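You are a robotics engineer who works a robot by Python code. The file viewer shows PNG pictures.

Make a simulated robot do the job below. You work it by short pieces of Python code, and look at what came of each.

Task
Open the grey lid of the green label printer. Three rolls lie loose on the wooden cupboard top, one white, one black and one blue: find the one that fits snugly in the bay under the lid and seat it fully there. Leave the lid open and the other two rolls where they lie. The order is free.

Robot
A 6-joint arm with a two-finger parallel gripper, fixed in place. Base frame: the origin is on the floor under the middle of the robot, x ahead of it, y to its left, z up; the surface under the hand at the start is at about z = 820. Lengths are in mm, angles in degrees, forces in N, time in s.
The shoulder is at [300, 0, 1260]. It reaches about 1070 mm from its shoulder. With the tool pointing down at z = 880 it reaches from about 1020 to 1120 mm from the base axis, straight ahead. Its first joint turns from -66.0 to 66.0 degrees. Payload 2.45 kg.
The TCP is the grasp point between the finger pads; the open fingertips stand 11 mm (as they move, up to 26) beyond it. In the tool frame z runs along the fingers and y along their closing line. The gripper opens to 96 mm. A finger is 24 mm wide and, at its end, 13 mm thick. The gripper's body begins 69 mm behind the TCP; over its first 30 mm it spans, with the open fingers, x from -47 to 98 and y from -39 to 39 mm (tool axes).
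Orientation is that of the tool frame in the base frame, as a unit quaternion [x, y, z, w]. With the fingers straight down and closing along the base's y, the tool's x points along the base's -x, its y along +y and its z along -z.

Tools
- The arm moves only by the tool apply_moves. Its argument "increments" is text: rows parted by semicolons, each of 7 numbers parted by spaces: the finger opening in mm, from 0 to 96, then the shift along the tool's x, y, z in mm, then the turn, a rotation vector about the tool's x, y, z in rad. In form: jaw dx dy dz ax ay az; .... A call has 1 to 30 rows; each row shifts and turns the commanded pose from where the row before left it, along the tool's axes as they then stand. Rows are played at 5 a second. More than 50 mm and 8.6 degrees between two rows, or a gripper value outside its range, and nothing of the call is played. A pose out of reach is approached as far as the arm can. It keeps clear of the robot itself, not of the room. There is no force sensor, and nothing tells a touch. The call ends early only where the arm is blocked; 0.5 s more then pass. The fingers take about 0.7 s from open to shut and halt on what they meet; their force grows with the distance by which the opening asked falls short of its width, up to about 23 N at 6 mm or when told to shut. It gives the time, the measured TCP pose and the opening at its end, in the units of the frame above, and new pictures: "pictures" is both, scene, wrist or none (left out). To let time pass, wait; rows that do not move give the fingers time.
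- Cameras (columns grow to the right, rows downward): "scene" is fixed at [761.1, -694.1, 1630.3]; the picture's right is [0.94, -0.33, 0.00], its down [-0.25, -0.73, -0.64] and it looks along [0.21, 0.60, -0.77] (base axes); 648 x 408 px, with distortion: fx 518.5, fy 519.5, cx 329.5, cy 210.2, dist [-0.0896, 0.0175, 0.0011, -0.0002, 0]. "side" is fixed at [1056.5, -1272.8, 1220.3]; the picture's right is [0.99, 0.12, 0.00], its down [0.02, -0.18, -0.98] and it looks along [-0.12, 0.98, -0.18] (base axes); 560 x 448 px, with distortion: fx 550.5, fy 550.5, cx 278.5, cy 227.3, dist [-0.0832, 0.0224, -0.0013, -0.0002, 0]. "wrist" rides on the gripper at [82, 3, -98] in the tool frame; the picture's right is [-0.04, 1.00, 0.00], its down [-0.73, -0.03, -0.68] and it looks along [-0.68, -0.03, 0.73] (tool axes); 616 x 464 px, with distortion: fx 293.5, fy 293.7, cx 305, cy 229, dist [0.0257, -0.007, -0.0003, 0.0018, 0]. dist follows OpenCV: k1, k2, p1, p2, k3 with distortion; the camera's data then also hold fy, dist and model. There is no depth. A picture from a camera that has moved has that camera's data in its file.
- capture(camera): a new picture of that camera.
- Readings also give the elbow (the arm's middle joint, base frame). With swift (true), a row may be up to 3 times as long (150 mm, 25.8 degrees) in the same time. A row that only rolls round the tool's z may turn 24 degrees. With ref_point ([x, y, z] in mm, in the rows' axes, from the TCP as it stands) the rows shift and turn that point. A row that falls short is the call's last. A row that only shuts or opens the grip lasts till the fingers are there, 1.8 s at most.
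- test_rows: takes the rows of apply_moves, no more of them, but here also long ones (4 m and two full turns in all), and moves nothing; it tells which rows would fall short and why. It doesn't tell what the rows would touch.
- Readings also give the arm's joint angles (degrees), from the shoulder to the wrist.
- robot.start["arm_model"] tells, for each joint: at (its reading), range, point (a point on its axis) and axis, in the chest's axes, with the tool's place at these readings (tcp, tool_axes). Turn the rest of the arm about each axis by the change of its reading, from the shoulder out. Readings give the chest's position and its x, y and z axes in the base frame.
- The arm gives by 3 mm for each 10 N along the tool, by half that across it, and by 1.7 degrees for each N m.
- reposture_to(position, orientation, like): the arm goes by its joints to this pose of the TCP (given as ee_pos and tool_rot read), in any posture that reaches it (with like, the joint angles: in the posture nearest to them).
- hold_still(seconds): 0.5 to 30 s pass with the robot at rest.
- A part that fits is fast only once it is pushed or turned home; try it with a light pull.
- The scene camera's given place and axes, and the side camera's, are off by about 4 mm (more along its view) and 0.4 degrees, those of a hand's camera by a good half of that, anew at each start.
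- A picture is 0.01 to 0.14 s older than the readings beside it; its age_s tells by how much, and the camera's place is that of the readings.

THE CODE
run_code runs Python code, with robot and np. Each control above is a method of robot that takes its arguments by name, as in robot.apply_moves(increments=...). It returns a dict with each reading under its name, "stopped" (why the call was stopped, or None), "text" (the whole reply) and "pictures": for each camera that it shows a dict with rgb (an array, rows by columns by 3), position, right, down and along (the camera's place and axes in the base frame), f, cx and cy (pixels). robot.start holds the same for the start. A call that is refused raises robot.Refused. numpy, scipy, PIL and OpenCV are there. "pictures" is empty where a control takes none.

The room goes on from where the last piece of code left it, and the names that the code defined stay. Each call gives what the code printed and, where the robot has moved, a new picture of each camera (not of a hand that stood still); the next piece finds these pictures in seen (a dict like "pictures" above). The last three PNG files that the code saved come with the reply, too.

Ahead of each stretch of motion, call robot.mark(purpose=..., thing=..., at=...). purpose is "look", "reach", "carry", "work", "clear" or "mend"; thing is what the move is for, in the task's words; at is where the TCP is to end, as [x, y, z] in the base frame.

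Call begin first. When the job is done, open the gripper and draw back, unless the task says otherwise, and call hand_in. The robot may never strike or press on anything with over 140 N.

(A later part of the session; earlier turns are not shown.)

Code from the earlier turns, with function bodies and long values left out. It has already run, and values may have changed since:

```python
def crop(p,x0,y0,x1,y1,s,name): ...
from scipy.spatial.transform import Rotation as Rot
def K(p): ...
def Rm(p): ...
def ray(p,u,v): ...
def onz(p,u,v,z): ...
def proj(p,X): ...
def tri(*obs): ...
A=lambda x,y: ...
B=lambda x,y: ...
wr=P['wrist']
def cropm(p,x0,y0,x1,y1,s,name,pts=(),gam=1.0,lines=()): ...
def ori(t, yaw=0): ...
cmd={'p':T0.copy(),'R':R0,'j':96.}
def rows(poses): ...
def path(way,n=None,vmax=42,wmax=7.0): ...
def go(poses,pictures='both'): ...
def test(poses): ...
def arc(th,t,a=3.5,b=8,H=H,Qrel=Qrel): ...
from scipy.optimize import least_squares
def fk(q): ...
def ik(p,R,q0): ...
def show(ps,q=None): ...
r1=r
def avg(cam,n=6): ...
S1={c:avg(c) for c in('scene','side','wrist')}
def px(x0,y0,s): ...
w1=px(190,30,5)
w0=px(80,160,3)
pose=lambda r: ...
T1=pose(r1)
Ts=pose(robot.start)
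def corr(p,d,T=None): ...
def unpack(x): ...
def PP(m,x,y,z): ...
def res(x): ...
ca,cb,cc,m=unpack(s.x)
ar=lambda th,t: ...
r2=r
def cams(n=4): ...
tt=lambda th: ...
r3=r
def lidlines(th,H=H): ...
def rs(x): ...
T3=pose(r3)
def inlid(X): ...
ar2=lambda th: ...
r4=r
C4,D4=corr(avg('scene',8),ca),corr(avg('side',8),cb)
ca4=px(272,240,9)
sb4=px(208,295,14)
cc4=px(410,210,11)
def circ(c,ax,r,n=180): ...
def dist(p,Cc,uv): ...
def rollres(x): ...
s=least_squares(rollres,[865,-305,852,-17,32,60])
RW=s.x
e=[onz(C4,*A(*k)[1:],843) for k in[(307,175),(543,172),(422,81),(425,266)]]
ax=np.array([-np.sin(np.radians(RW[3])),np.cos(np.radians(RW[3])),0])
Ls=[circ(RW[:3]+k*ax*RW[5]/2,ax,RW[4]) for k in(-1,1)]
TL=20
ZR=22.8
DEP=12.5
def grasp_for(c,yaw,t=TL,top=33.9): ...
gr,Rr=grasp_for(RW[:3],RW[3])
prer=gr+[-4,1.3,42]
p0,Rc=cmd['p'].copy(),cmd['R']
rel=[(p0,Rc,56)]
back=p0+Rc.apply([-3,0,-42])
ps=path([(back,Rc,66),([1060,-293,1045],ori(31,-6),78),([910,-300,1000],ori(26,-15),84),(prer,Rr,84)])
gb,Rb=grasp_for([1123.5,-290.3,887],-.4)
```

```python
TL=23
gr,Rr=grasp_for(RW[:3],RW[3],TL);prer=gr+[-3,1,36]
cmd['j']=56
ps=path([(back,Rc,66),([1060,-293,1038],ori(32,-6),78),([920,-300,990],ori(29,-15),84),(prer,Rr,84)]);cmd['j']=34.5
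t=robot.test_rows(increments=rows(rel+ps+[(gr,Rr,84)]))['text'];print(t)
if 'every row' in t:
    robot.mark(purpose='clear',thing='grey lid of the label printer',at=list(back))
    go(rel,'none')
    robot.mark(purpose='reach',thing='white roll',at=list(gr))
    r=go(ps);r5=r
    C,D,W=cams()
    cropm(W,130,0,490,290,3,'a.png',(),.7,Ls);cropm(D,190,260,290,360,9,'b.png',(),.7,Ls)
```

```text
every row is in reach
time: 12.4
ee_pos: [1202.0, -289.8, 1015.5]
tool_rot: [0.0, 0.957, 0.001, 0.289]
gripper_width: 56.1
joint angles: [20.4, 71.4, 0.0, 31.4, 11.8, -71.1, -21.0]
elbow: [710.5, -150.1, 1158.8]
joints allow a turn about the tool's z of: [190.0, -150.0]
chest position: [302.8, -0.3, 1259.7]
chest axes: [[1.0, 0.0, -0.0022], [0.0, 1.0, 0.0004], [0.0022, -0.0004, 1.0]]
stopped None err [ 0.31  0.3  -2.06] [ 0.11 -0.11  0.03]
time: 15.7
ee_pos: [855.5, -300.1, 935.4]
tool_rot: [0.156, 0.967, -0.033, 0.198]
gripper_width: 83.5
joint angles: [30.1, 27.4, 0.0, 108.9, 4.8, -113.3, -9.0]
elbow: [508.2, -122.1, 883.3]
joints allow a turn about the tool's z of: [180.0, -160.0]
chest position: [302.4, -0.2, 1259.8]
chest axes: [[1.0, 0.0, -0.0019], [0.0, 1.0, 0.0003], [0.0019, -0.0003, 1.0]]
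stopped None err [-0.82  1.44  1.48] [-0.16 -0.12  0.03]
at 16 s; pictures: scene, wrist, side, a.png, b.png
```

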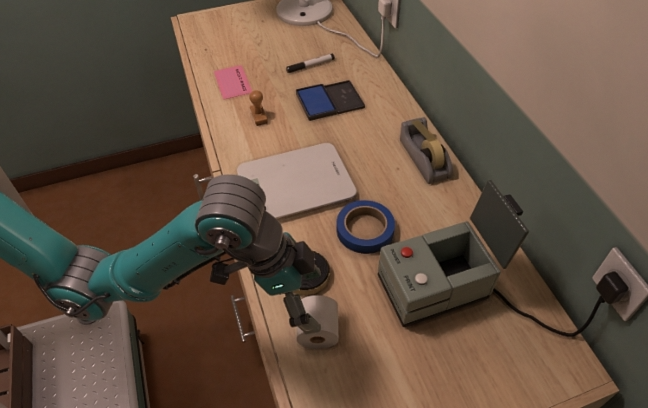

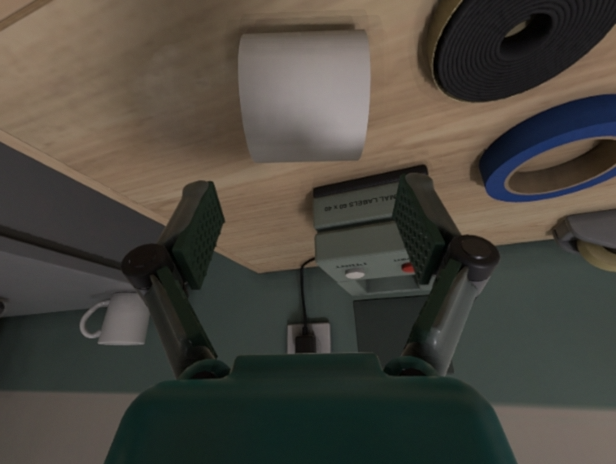

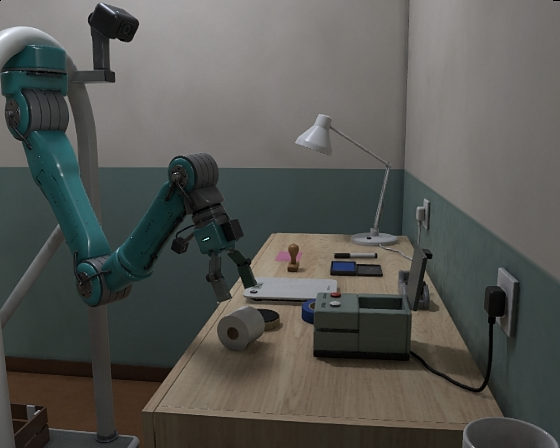

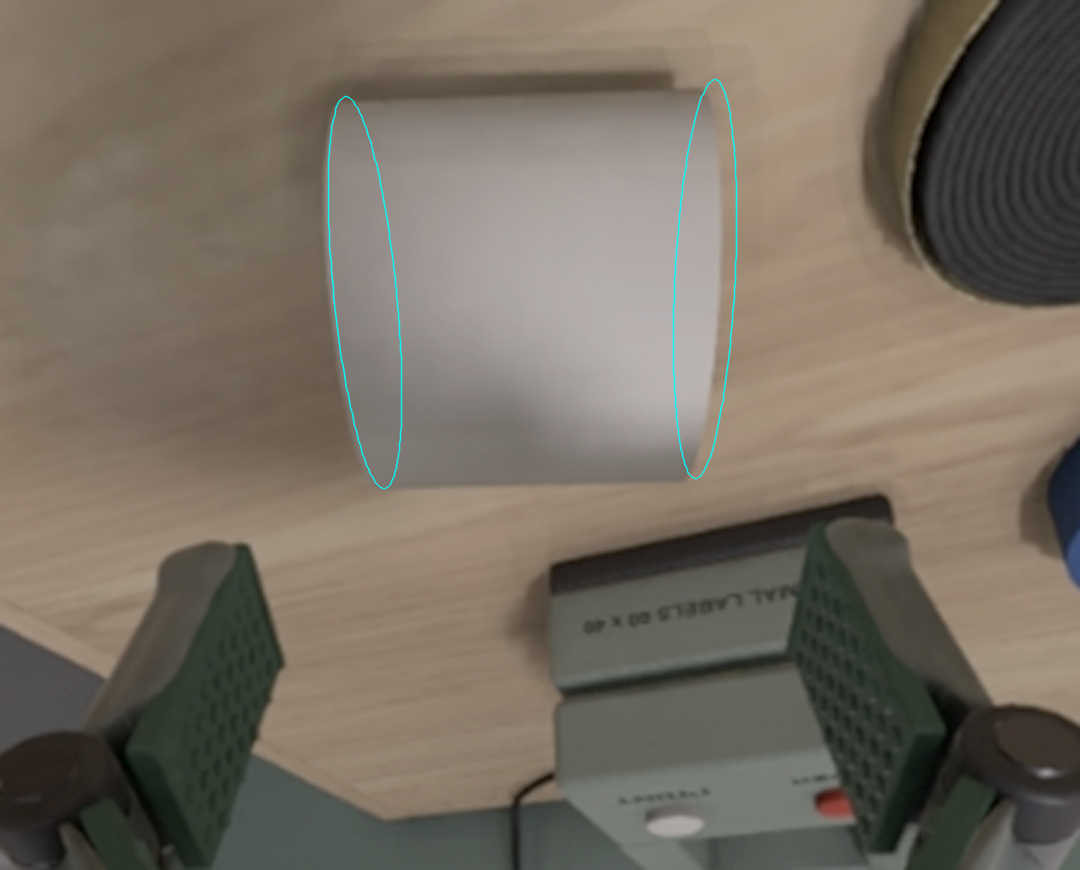

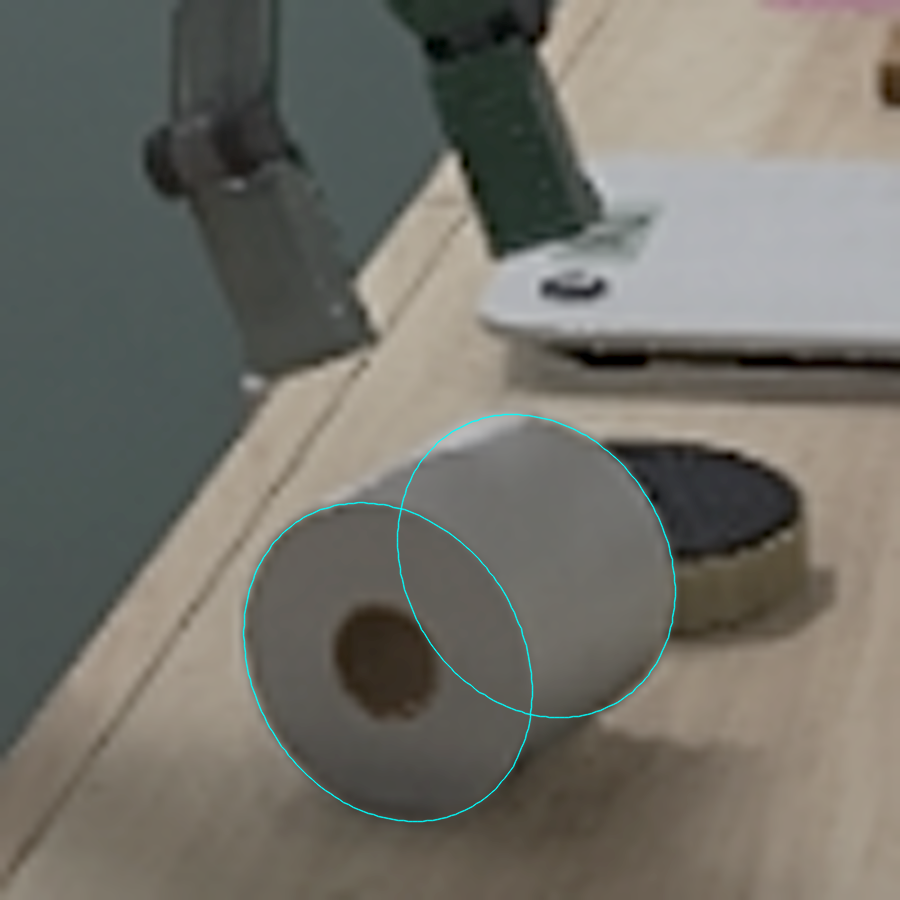

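```python
w5=px(130,0,3);W5=W;T5=pose(r5)
def rr2(x):
    c=x[:3]+x[6:9];ax=np.array([-np.sin(np.radians(x[3])),np.cos(np.radians(x[3])),0]);r,L=x[4:6];N=circ(c-ax*L/2,ax,r);F=circ(c+ax*L/2,ax,r)
    o=[dist(W5,N,w5(*k)) for k in[(323,200),(326,290),(340,400),(358,462),(329,125)]]+[dist(W5,F,w5(*k)) for k in[(722,200),(719,300),(711,400),(699,460),(716,120)]]
    ax_=lambda Cc,f:proj(W5,Cc)[f(proj(W5,Cc)[:,1])]
    o+=[ax_(N,np.argmin)[1]-w5(345,101)[1],ax_(F,np.argmin)[1]-w5(700,89)[1],ax_(N,np.argmax)[1]-w5(385,488)[1],ax_(F,np.argmax)[1]-w5(685,480)[1]]
    return np.r_[rollres(x[:6]),o,x[6:9]/1.5]
s=least_squares(rr2,np.r_[RW+[0,-1.5,0,0,-.3,-1],0,0,0]);print(s.x,np.abs(s.fun).max());RW2=s.x[:6].copy();RW2[:3]+=s.x[6:9];print(RW2)
s5=px(190,260,9)
for X,uv in (([12,41.75,16.8],(497,257)),([-12,41.75,16.8],(572,238)),([12,-52,16.8],(252,378))): print(proj(D,T5[0]+T5[1].apply(X))[0]-s5(*uv))
for X,uv in (([11.7,-41.75,16.8],(248,545)),([-11.7,-41.75,16.8],(285,664)),([11.7,41.75,16.8],(812,527)),([-11.7,41.75,16.8],(786,648))): print(proj(W,T5[0]+T5[1].apply(X))[0]-w5(*uv))
```

```text
[ 866.03 -305.2   851.12  -18.85   33.74   62.63    0.25   -1.43   -0.44] 0.9513133708689808
[ 866.28 -306.63  850.68  -18.85   33.74   62.63]
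[-0.44 -0.1 ]
[ 1.26 -1.25]
[ 1.37 -0.29]
[6.29 1.42]
[5.03 0.78]
[5.85 1.3 ]
[5.12 1.35]
at 16 s; pictures: none, as the robot has not moved
```

```python
rc=robot.capture(camera='wrist');print(rc['text'][:300])
for nm,p,T in(('start',wr,Ts),('r1',S1['wrist'],T1),('r1own',r1['pictures']['wrist'],T1),('r3own',r3['pictures']['wrist'],T3),('r5own',r5['pictures']['wrist'],T5),('now',rc['pictures']['wrist'],T5)):
    print(nm,T[1].inv().apply(p['position']-T[0]),T[1].inv().apply(p['along'])*100,T[1].inv().apply(p['right'])*100)
print(cc)
fp=[T5[0]+T5[1].apply([x,y,16.8]) for x in(-11.7,11.7) for y in(-41.75,41.75)]
cropm(W,130,140,490,290,3,'a.png',fp,.7)
```

```text
taken
start [ 83.1    5.2  -98.33] [-67.83  -2.68  73.43] [-3.85 99.93  0.09]
r1 [ 82.4    3.86 -97.04] [-67.81  -2.79  73.44] [-4.2  99.91 -0.09]
r1own [ 82.4    3.86 -97.04] [-67.81  -2.79  73.44] [-4.2  99.91 -0.09]
r3own [ 83.22   5.36 -96.85] [-67.88  -2.56  73.38] [-3.76 99.93  0.  ]
r5own [ 83.49   2.39 -96.52] [-68.    -2.87  73.27] [-3.84 99.92  0.34]
now [ 83.49   2.39 -96.52] [-68.    -2.87  73.27] [-3.84 99.92  0.34]
[ 1.41 -2.5   2.31 -0.2   0.01 -0.05]
at 16 s; pictures: a.png
```

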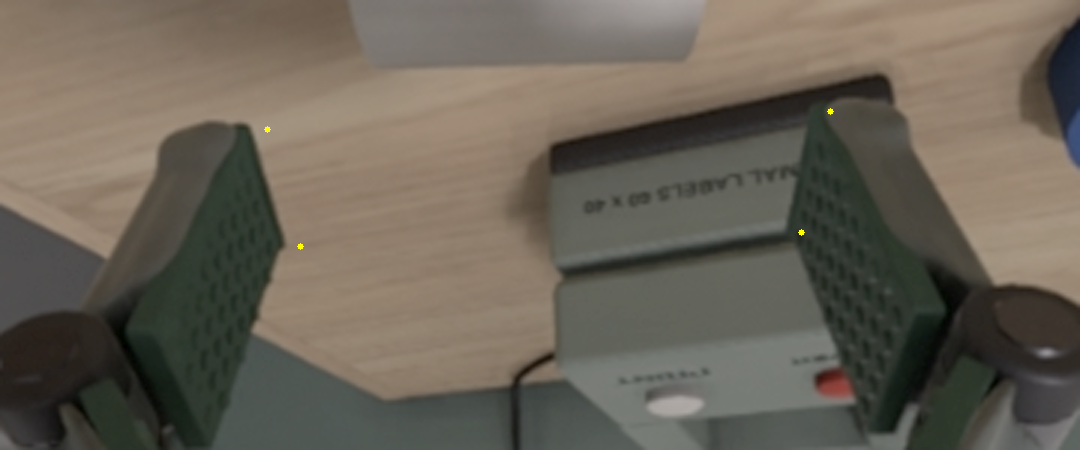

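```python
lst=[(wr,Ts),(S1['wrist'],T1),(r3['pictures']['wrist'],T3),(r5['pictures']['wrist'],T5),(r2['pictures']['wrist'],pose(r2)),(r4['pictures']['wrist'],pose(r4))]
WT=dict(wr);WT['position']=np.mean([T[1].inv().apply(p['position']-T[0]) for p,T in lst],0)
Rw=Rot.from_matrix([T[1].inv().as_matrix()@Rm(p).T for p,T in lst]).mean().as_matrix()
WT['right'],WT['down'],WT['along']=Rw.T
def he(x):
    p=corr(WT,x[:6]);o=[]
    for hw,z,f,d in((47.9,11,w0,{(1,-1):(349,87),(-1,-1):(392,205),(1,1):(1014,64),(-1,1):(984,186)}),(25.05,x[6],w1,{(1,-1):(314,703),(-1,-1):(351,897),(1,1):(850,684),(-1,1):(829,885)}),(41.9,x[7],w5,{(1,-1):(248,545),(-1,-1):(285,664),(1,1):(812,527),(-1,1):(786,648)})):
        for (sx,sy),uv in d.items(): o+=list(proj(p,[sx*x[8],sy*hw,z])[0]-f(*uv))
    return np.r_[o,x[:3]/2.3,x[3:6]/.25,(x[8]-12)/.5]
s=least_squares(he,[0]*6+[25,17,12]);print(WT['position'],s.x,np.abs(s.fun).max());WT2=corr(WT,s.x[:6])
def wcam(p,T):
    q=dict(WT2);q['rgb']=p['rgb'];q['position']=T[0]+T[1].apply(WT2['position'])
    for k in('right','down','along'): q[k]=T[1].apply(WT2[k])
    return q
Tc=(cmd['p'].copy(),cmd['R']);W5=wcam(W,Tc)
s=least_squares(lambda x:np.r_[rr2(x)[:-3],x[6:9]/3],np.r_[RW2,0,0,0]);print(s.x,np.abs(s.fun).max());RW3=s.x[:6].copy();RW3[:3]+=s.x[6:9];print('roll in commanded frame',RW3)
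print(grasp_for(RW3[:3],RW3[3],TL,RW3[4])[0],gr)
```

```text
[ 82.59   4.15 -97.48] [ 1.45 -1.25  1.85  0.02  0.06  0.06 24.54 16.06 11.73] 0.8058787301344199
[ 866.09 -304.85  850.84  -19.15   33.8    62.81    1.78   -0.68   -0.84] 0.6679075543764875
roll in commanded frame [ 867.87 -305.53  850.    -19.15   33.8    62.81]
[ 861.39 -303.28  896.98] [ 859.32 -302.54  897.92]
at 16 s; pictures: none, as the robot has not moved
```

```python
DEP=12.5
gr,Rr=grasp_for(RW3[:3],RW3[3],TL,RW3[4])
robot.mark(purpose='reach',thing='white roll',at=list(gr))
r=go(path([(gr,Rr,76)],n=5)+[(gr,Rr,50)]);r6=r
C,D,W=cams();W=wcam(W,(cmd['p'],cmd['R']))
def rl(c,yaw,r=33.8,L=62.6):
    ax=np.array([-np.sin(np.radians(yaw)),np.cos(np.radians(yaw)),0]);return [circ(np.array(c)+k*ax*L/2,ax,r) for k in(-1,1)]
cropm(W,130,0,490,290,3,'a.png',(),.7,rl(RW3[:3],RW3[3]));cropm(D,200,275,290,360,10,'b.png',(),.7);cropm(C,272,270,352,360,9,'c.png',(),.7)
```

```text
time: 17.8
ee_pos: [861.1, -302.3, 899.3]
tool_rot: [0.163, 0.966, -0.036, 0.198]
gripper_width: 61.9
joint angles: [29.7, 25.1, 0.0, 106.3, 4.1, -108.3, -8.4]
elbow: [497.7, -113.0, 872.9]
joints allow a turn about the tool's z of: [180.0, -160.0]
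chest position: [302.4, -0.2, 1259.8]
chest axes: [[1.0, 0.0, -0.0018], [0.0, 1.0, 0.0003], [0.0018, -0.0003, 1.0]]
stopped None err [-0.29  0.98  2.32] [-0.34 -0.11 -0.06]
at 18 s; pictures: scene, wrist, side, a.png, b.png, c.png
```

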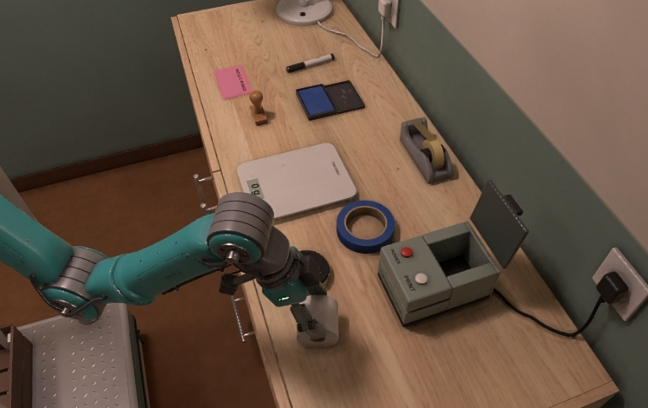

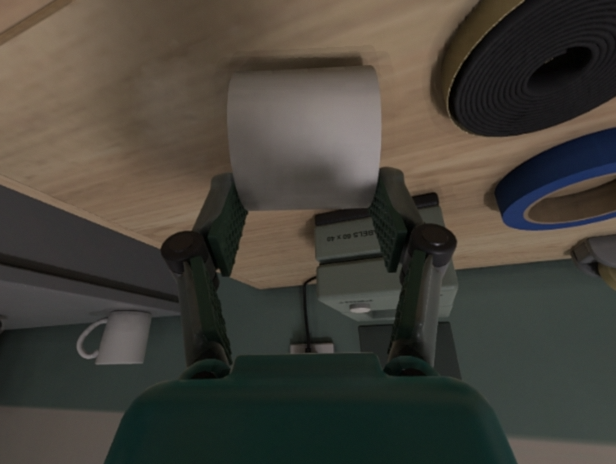

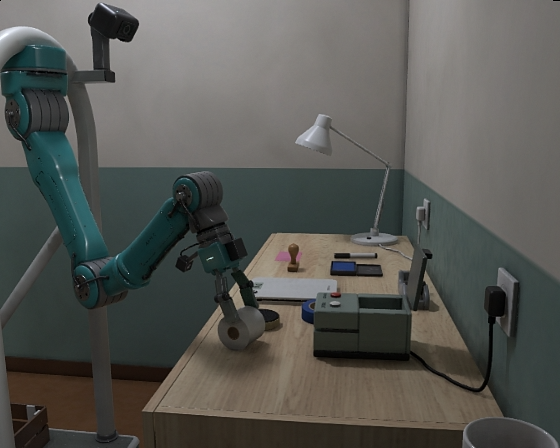

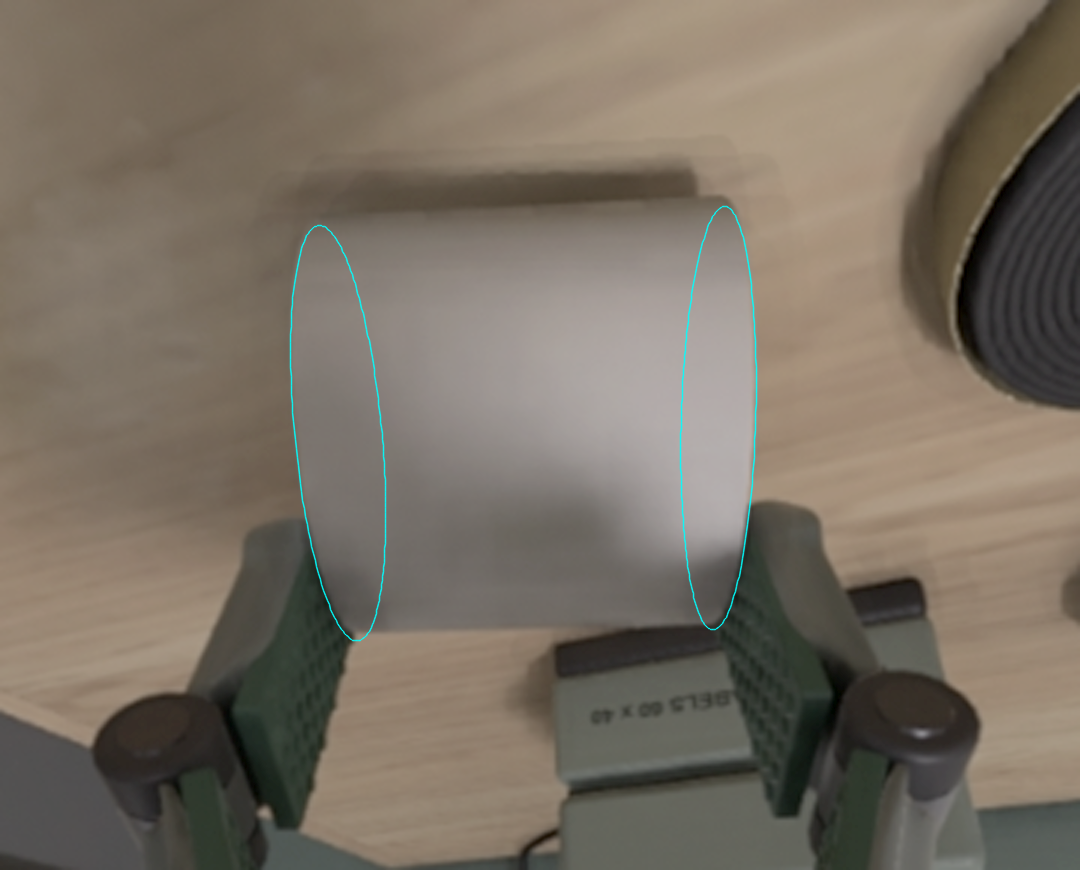

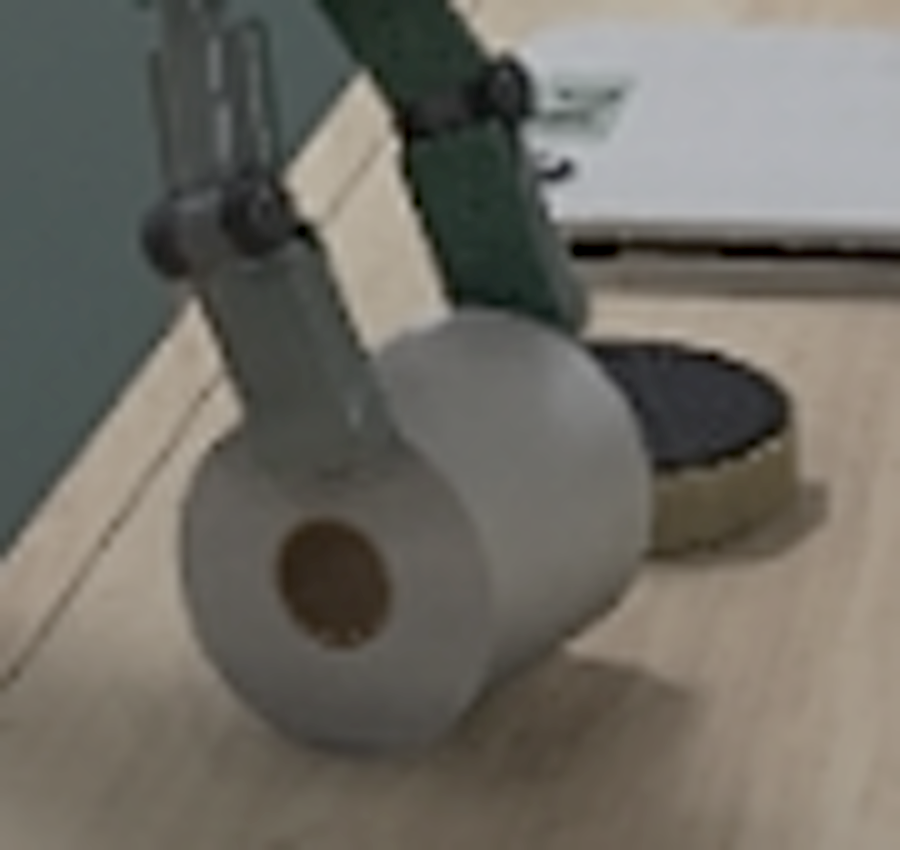

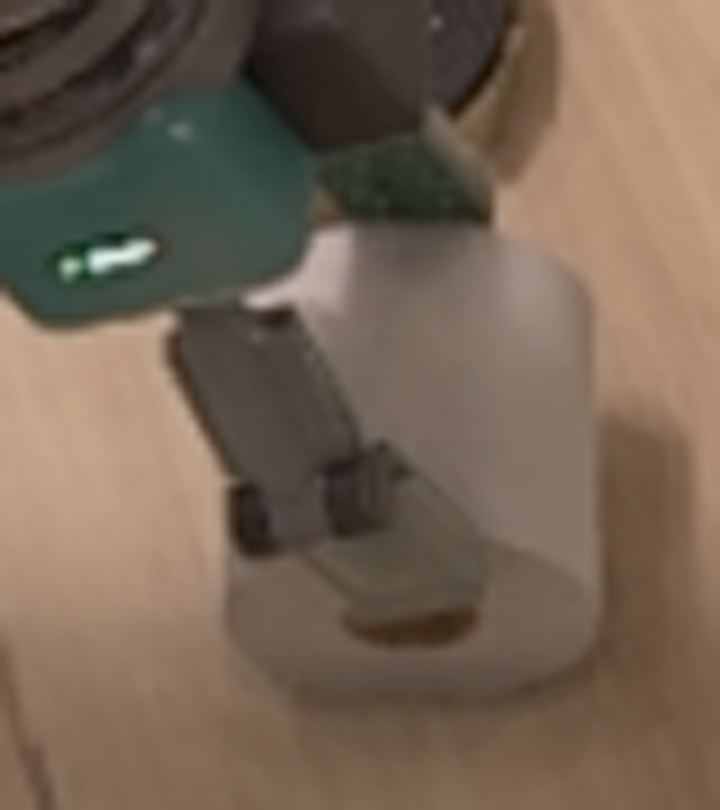

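```python
crel=Rr.inv().apply(RW3[:3]+[-.3,0,-1.3]-gr);print(crel)
def for_roll(c,t,yaw): R=ori(t,yaw);return np.array(c)-R.apply(crel),R
robot.mark(purpose='carry',thing='white roll',at=list(for_roll([1123.5,-290.3,887],23,-.4)[0]))
W6=W
r=go(path([(gr+[1,0,22],Rr,50)],n=4));r7=r
C,D,W=cams();W=wcam(W,(cmd['p'],cmd['R']))
cropm(W,130,0,490,290,3,'a.png',(),.7,rl(cmd['p']+cmd['R'].apply(crel),RW3[3]));cropm(D,200,265,290,360,9,'b.png',(),.7)
```

```text
[12.81 -0.1  47.01]
time: 19.5
ee_pos: [863.2, -301.4, 918.4]
tool_rot: [0.162, 0.966, -0.035, 0.198]
gripper_width: 61.9
joint angles: [29.6, 26.7, 0.0, 107.0, 4.2, -110.6, -8.1]
elbow: [504.4, -115.8, 879.9]
joints allow a turn about the tool's z of: [180.0, -160.0]
chest position: [302.5, -0.2, 1259.8]
chest axes: [[1.0, 0.0, -0.0019], [0.0, 1.0, 0.0003], [0.0019, -0.0003, 1.0]]
stopped None err [ 0.81  1.88 -0.58] [-0.25 -0.12  0.07]
at 20 s; pictures: scene, wrist, side, a.png, b.png
```

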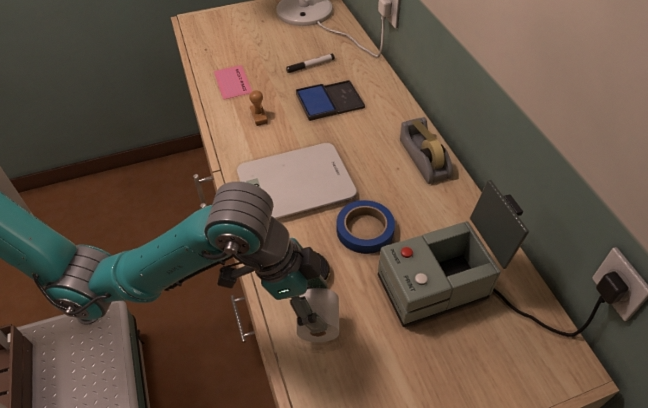

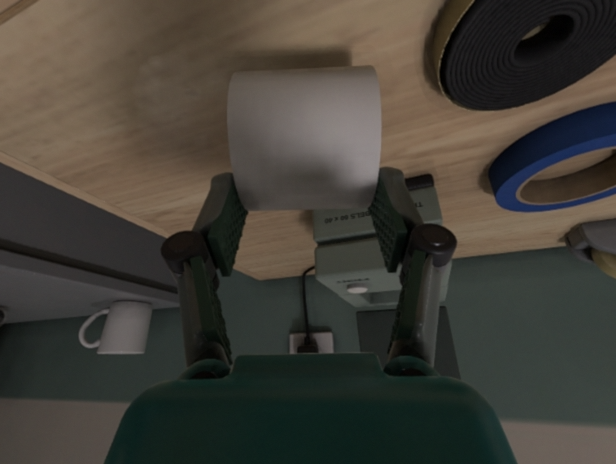

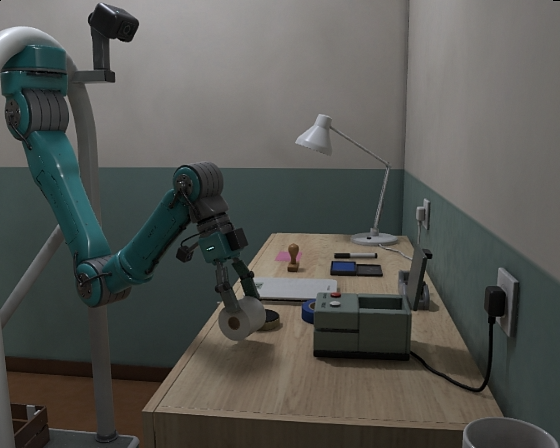

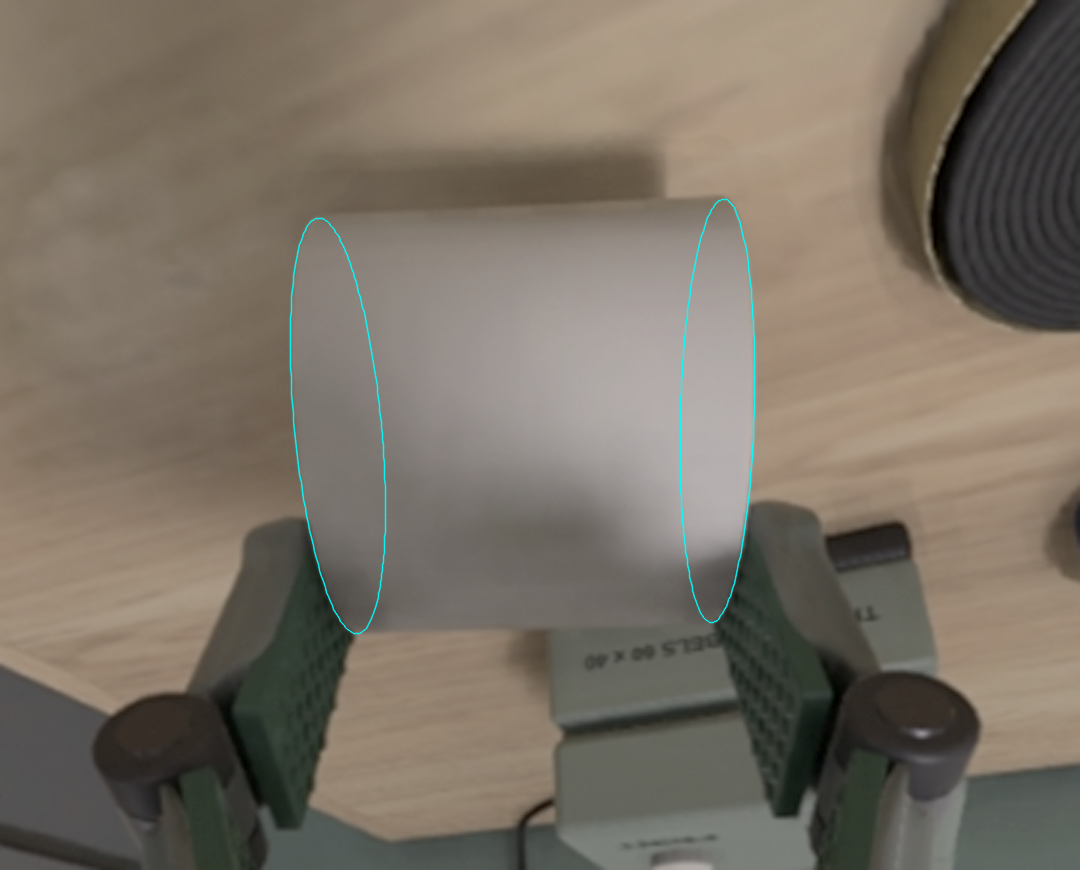

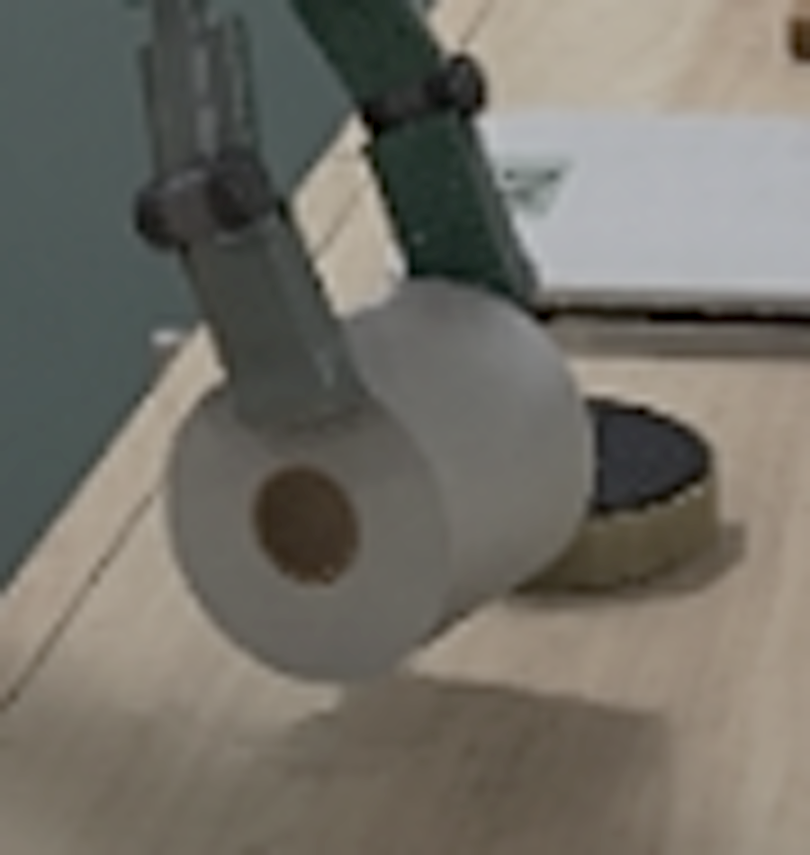

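```python
way=[(*for_roll([895,-302,922],27,-17),50),(*for_roll([965,-297,964],27,-10),50),(*for_roll([1075,-291,968],24,-2),50),(*for_roll([1123.5,-290.3,953],23,-.4),50)]
ps=path(way,vmax=32);show(ps)
t=robot.test_rows(increments=rows(ps))['text'];print(t)
if 'every row' in t:
    r=go(ps);r8=r
    C,D,W=cams(6);W=wcam(W,(cmd['p'],cmd['R']))
    bay=[[[1083,-325,907.5],[1164.3,-325,907.5],[1164.3,-255.5,907.5],[1083,-255.5,907.5],[1083,-325,907.5]]]
    RL=rl(cmd['p']+cmd['R'].apply(crel),-.4)
    cropm(W,110,0,510,290,3,'a.png',(),.6,bay);cropm(D,330,225,440,330,9,'b.png',(),.7,RL[:1]+bay);cropm(C,400,180,530,300,8,'c.png',(),.6,RL[:1]+bay)
```

```text
[ 864.24 -302.66  926.45] 50 [  29.63   27.72    0.    106.55    4.58 -111.07   -8.23] 0.0 elbow [ 510.   -120.12  883.44]
[ 870.25 -301.22  943.67] 50 [  29.39   29.01   -0.    107.07    5.02 -111.68   -8.3 ] 0.0 elbow [ 517.8  -123.34  889.02]
[ 882.13 -299.39  965.24] 50 [  28.92   30.93   -0.    107.04    5.59 -111.81   -8.39] 0.0 elbow [ 529.53 -127.46  897.66]
[ 898.08 -297.97  982.66] 50 [  28.37   33.55   -0.    105.23    6.33 -112.26   -9.22] 0.0 elbow [ 545.05 -132.97  910.15]
[ 919.83 -296.78  998.73] 50 [  27.63   36.8    -0.    101.92    7.02 -112.3   -10.24] 0.0 elbow [ 563.81 -138.68  926.56]
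[ 944.01 -295.69 1009.59] 50 [  26.83   39.82    0.     97.85    7.63 -111.38  -11.36] 0.0 elbow [ 580.96 -142.7   942.81]
[ 967.75 -294.57 1012.67] 50 [  26.04   42.36   -0.     93.27    7.98 -109.82  -12.56] 0.0 elbow [ 595.23 -144.77  957.18]
[ 992.66 -293.34 1014.2 ] 50 [  25.18   45.14   -0.     87.97    8.1  -108.07  -13.7 ] 0.0 elbow [ 610.23 -146.34  973.54]
[1018.46 -292.15 1015.3 ] 50 [  24.34   48.14   -0.     82.09    8.22 -105.97  -14.93] 0.0 elbow [ 625.48 -147.75  991.96]
[1044.33 -291.19 1015.96] 50 [  23.58   51.36   -0.     75.65    8.36 -103.55  -16.28] 0.0 elbow [ 640.63 -149.13 1012.54]
[1069.5  -290.61 1016.12] 50 [  22.9    54.78    0.     68.67    8.5  -100.79  -17.69] 0.0 elbow [ 655.27 -150.52 1035.25]
[1093.87 -290.29 1010.74] 50 [ 22.21  57.97  -0.    61.23   8.28 -97.07 -18.42] 0.0 elbow [ 668.04 -150.65 1057.18]
[1110.23 -290.17 1004.11] 50 [ 21.77  60.26   0.    55.48   8.17 -93.98 -19.01] 0.0 elbow [ 676.36 -150.69 1073.31]
[1116.92 -290.16 1001.28] 50 [ 21.6   61.31   0.    52.9    8.13 -92.59 -19.28] 0.0 elbow [ 679.89 -150.78 1080.78]
every row is in reach
time: 22.8
ee_pos: [1119.2, -287.8, 1002.1]
tool_rot: [0.002, 0.98, 0.0, 0.199]
gripper_width: 61.9
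joint angles: [21.5, 60.9, 0.0, 54.1, 8.3, -93.3, -19.2]
elbow: [679.9, -149.6, 1081.6]
joints allow a turn about the tool's z of: [190.0, -150.0]
chest position: [302.8, -0.3, 1259.7]
chest axes: [[1.0, 0.0, -0.0021], [0.0, 1.0, 0.0004], [0.0021, -0.0004, 1.0]]
stopped None err [2.28 2.36 0.82] [0.05 0.04 0.18]
at 23 s; pictures: scene, wrist, side, a.png, b.png, c.png
```

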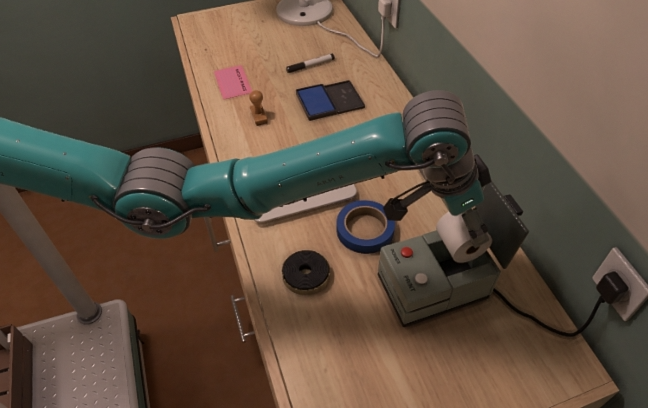

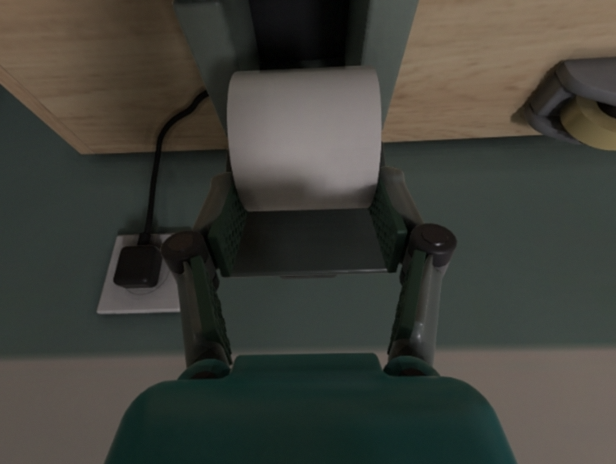

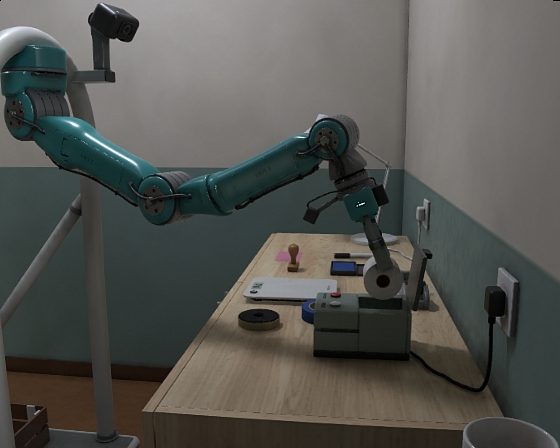

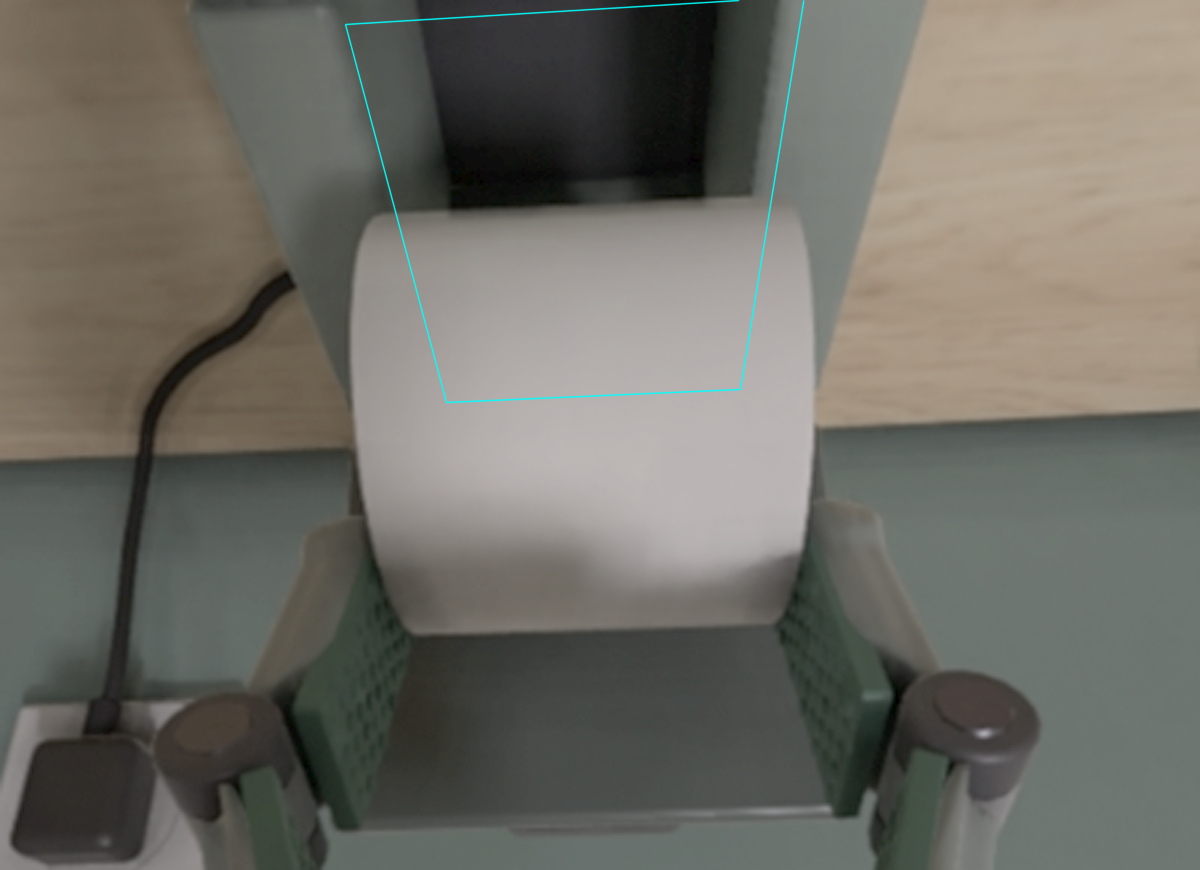

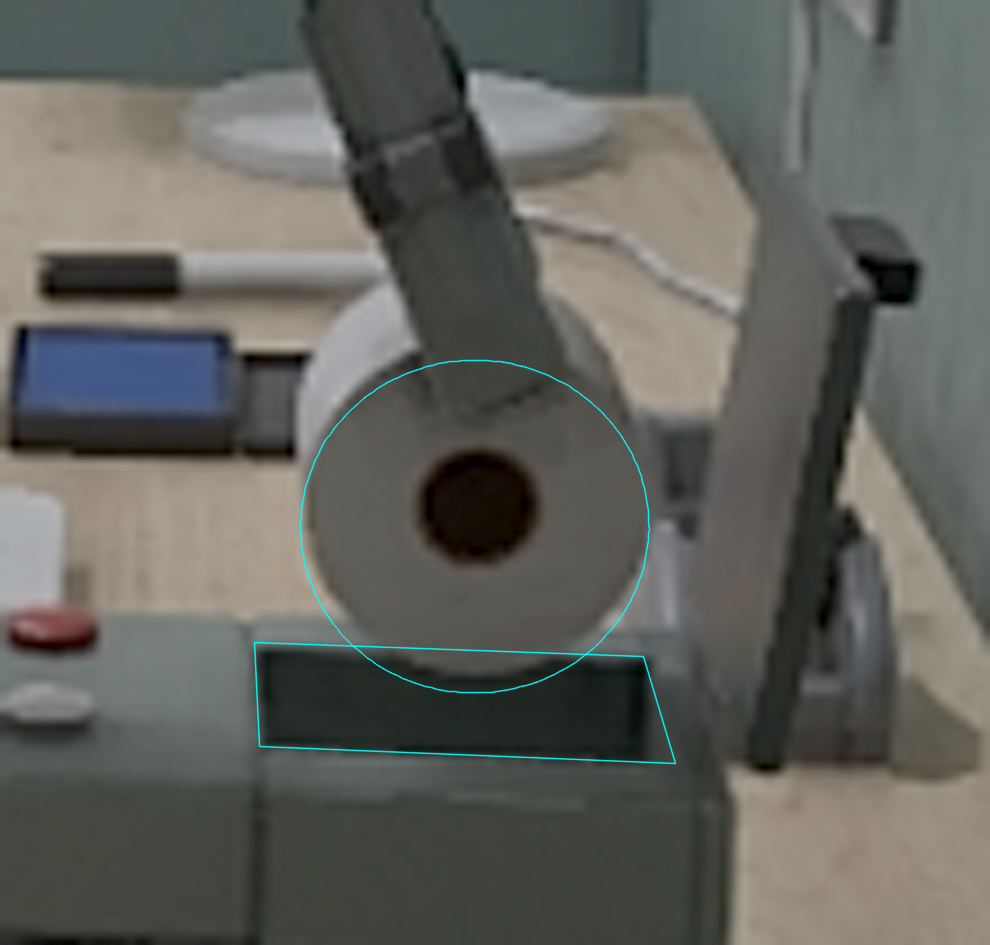

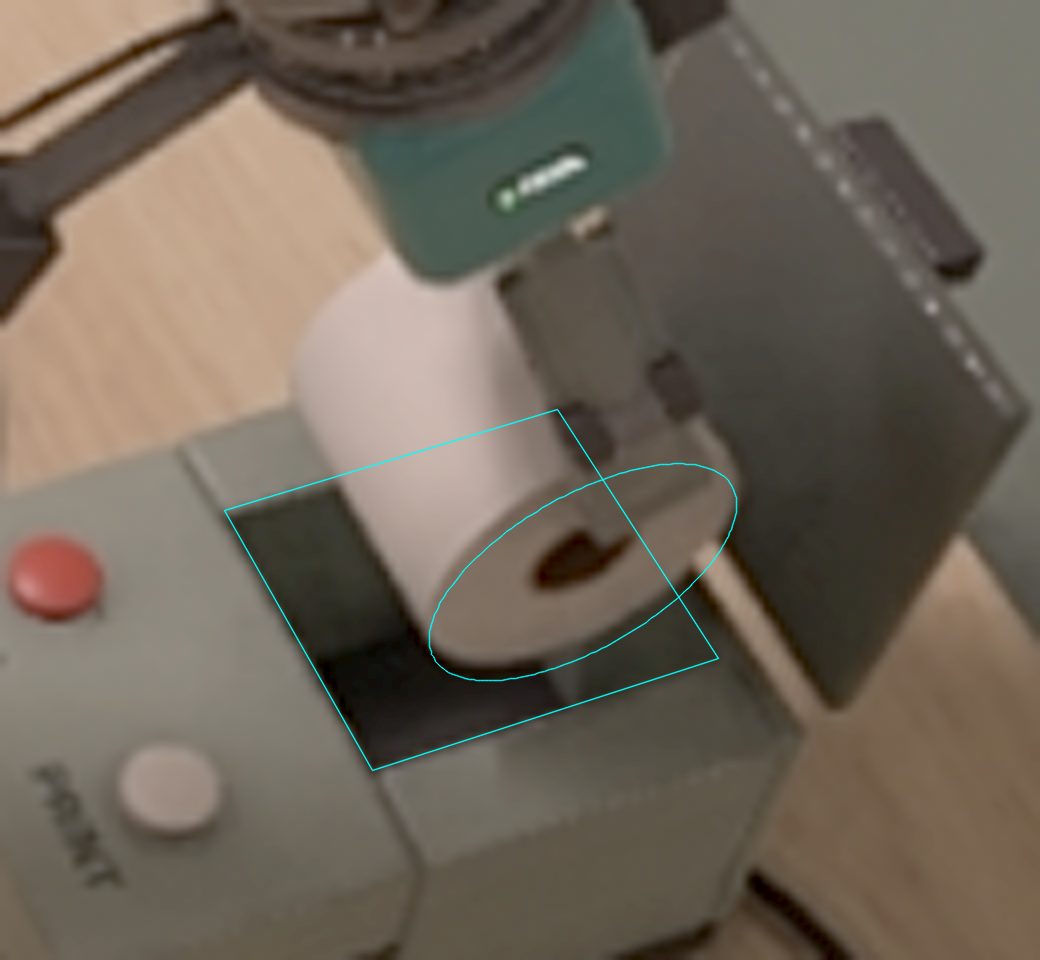

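```python
w8=px(110,0,3);s8=px(330,225,9);c8=px(400,180,8)
cnow=cmd['p']+cmd['R'].apply(crel);print('roll cmd',cnow)
print('side hole',tri((D,*s8(478,507)),(C,*c8(580,560))))
for z in (905,):
  for k,uv in dict(oL1=(196,25),oL2=(298,290),oR1=(922,10),oR2=(826,360),iL1=(333,25),iL2=(378,190),iR1=(778,20),iR2=(757,185)).items(): print(k,onz(W,*w8(*uv),z))
for k,uv in dict(fL1=(419,10),fL2=(449,180),fR1=(717,10),fR2=(705,170)).items(): print(k,onz(W,*w8(*uv),830))
cropm(W,160,0,430,110,5,'a.png',(),.5)
```

```text
roll cmd [1123.5 -290.3  953. ]
side hole (array([1123.48, -319.86,  956.26]), [0.7, 0.7])
oL1 [1083.37 -348.64  905.  ]
oL2 [1132.81 -349.97  905.  ]
oR1 [1087.47 -236.34  905.  ]
oR2 [1159.   -236.28  905.  ]
iL1 [1084.39 -327.49  905.  ]
iL2 [1111.78 -327.69  905.  ]
iR1 [1087.49 -258.34  905.  ]
iR2 [1114.82 -257.88  905.  ]
fL1 [1123.01 -327.21  830.  ]
fL2 [1164.18 -328.07  830.  ]
fR1 [1126.78 -258.79  830.  ]
fR2 [1165.33 -258.41  830.  ]
at 23 s; pictures: a.png
```

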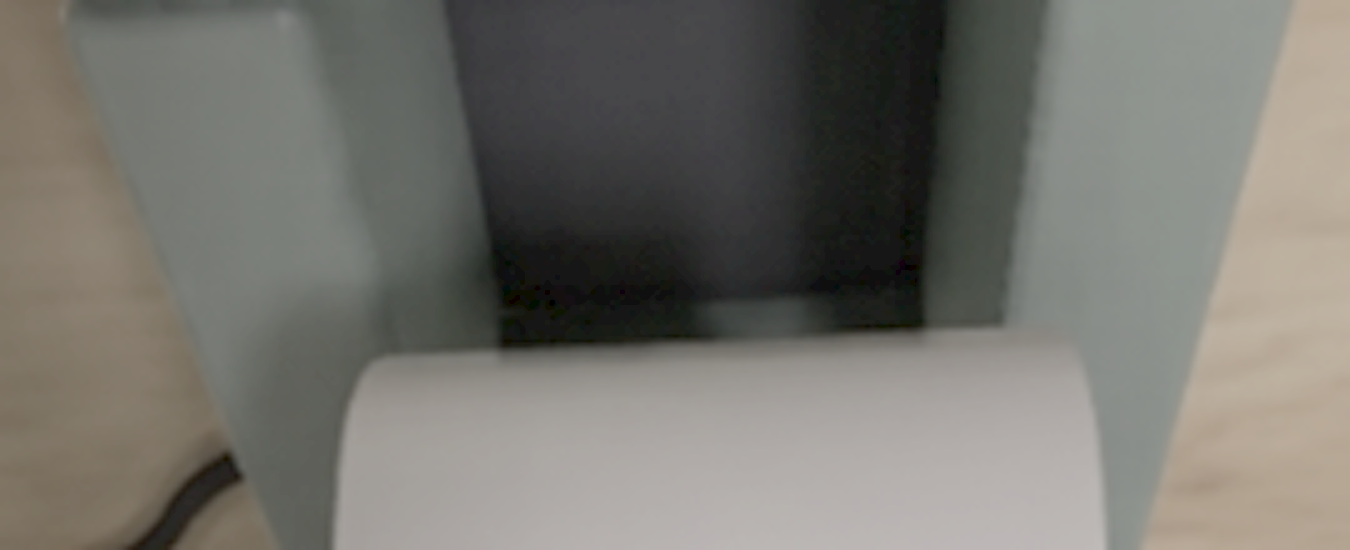

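```python
cs=[[1123.3,-291.6,949],[1123.2,-292.8,941],[1123.2,-292.9,929],[1123.2,-292.9,915],[1123.2,-292.9,901],[1123.2,-292.9,890],[1123.2,-292.9,884.5]]
ps=[(*for_roll(c,23,-.4),50) for c in cs]
robot.mark(purpose='carry',thing='white roll',at=list(ps[-1][0]))
r=go(ps);r9=r
C,D,W=cams(6);W=wcam(W,(cmd['p'],cmd['R']))
cropm(W,110,0,510,290,3,'a.png',(),.6);cropm(D,340,260,430,330,11,'b.png',(),.6);cropm(C,410,200,520,300,9,'c.png',(),.6)
```

```text
time: 24.5
ee_pos: [1118.0, -291.7, 933.8]
tool_rot: [0.002, 0.98, 0.0, 0.199]
gripper_width: 61.9
joint angles: [21.8, 57.3, 0.0, 51.1, 8.3, -86.8, -20.4]
elbow: [668.8, -147.3, 1055.0]
joints allow a turn about the tool's z of: [190.0, -150.0]
chest position: [302.8, -0.3, 1259.7]
chest axes: [[1.0, 0.0, -0.0021], [0.0, 1.0, 0.0004], [0.0021, -0.0004, 1.0]]
stopped None err [1.38 1.06 1.02] [0.05 0.04 0.18]
at 24 s; pictures: scene, wrist, side, a.png, b.png, c.png
```

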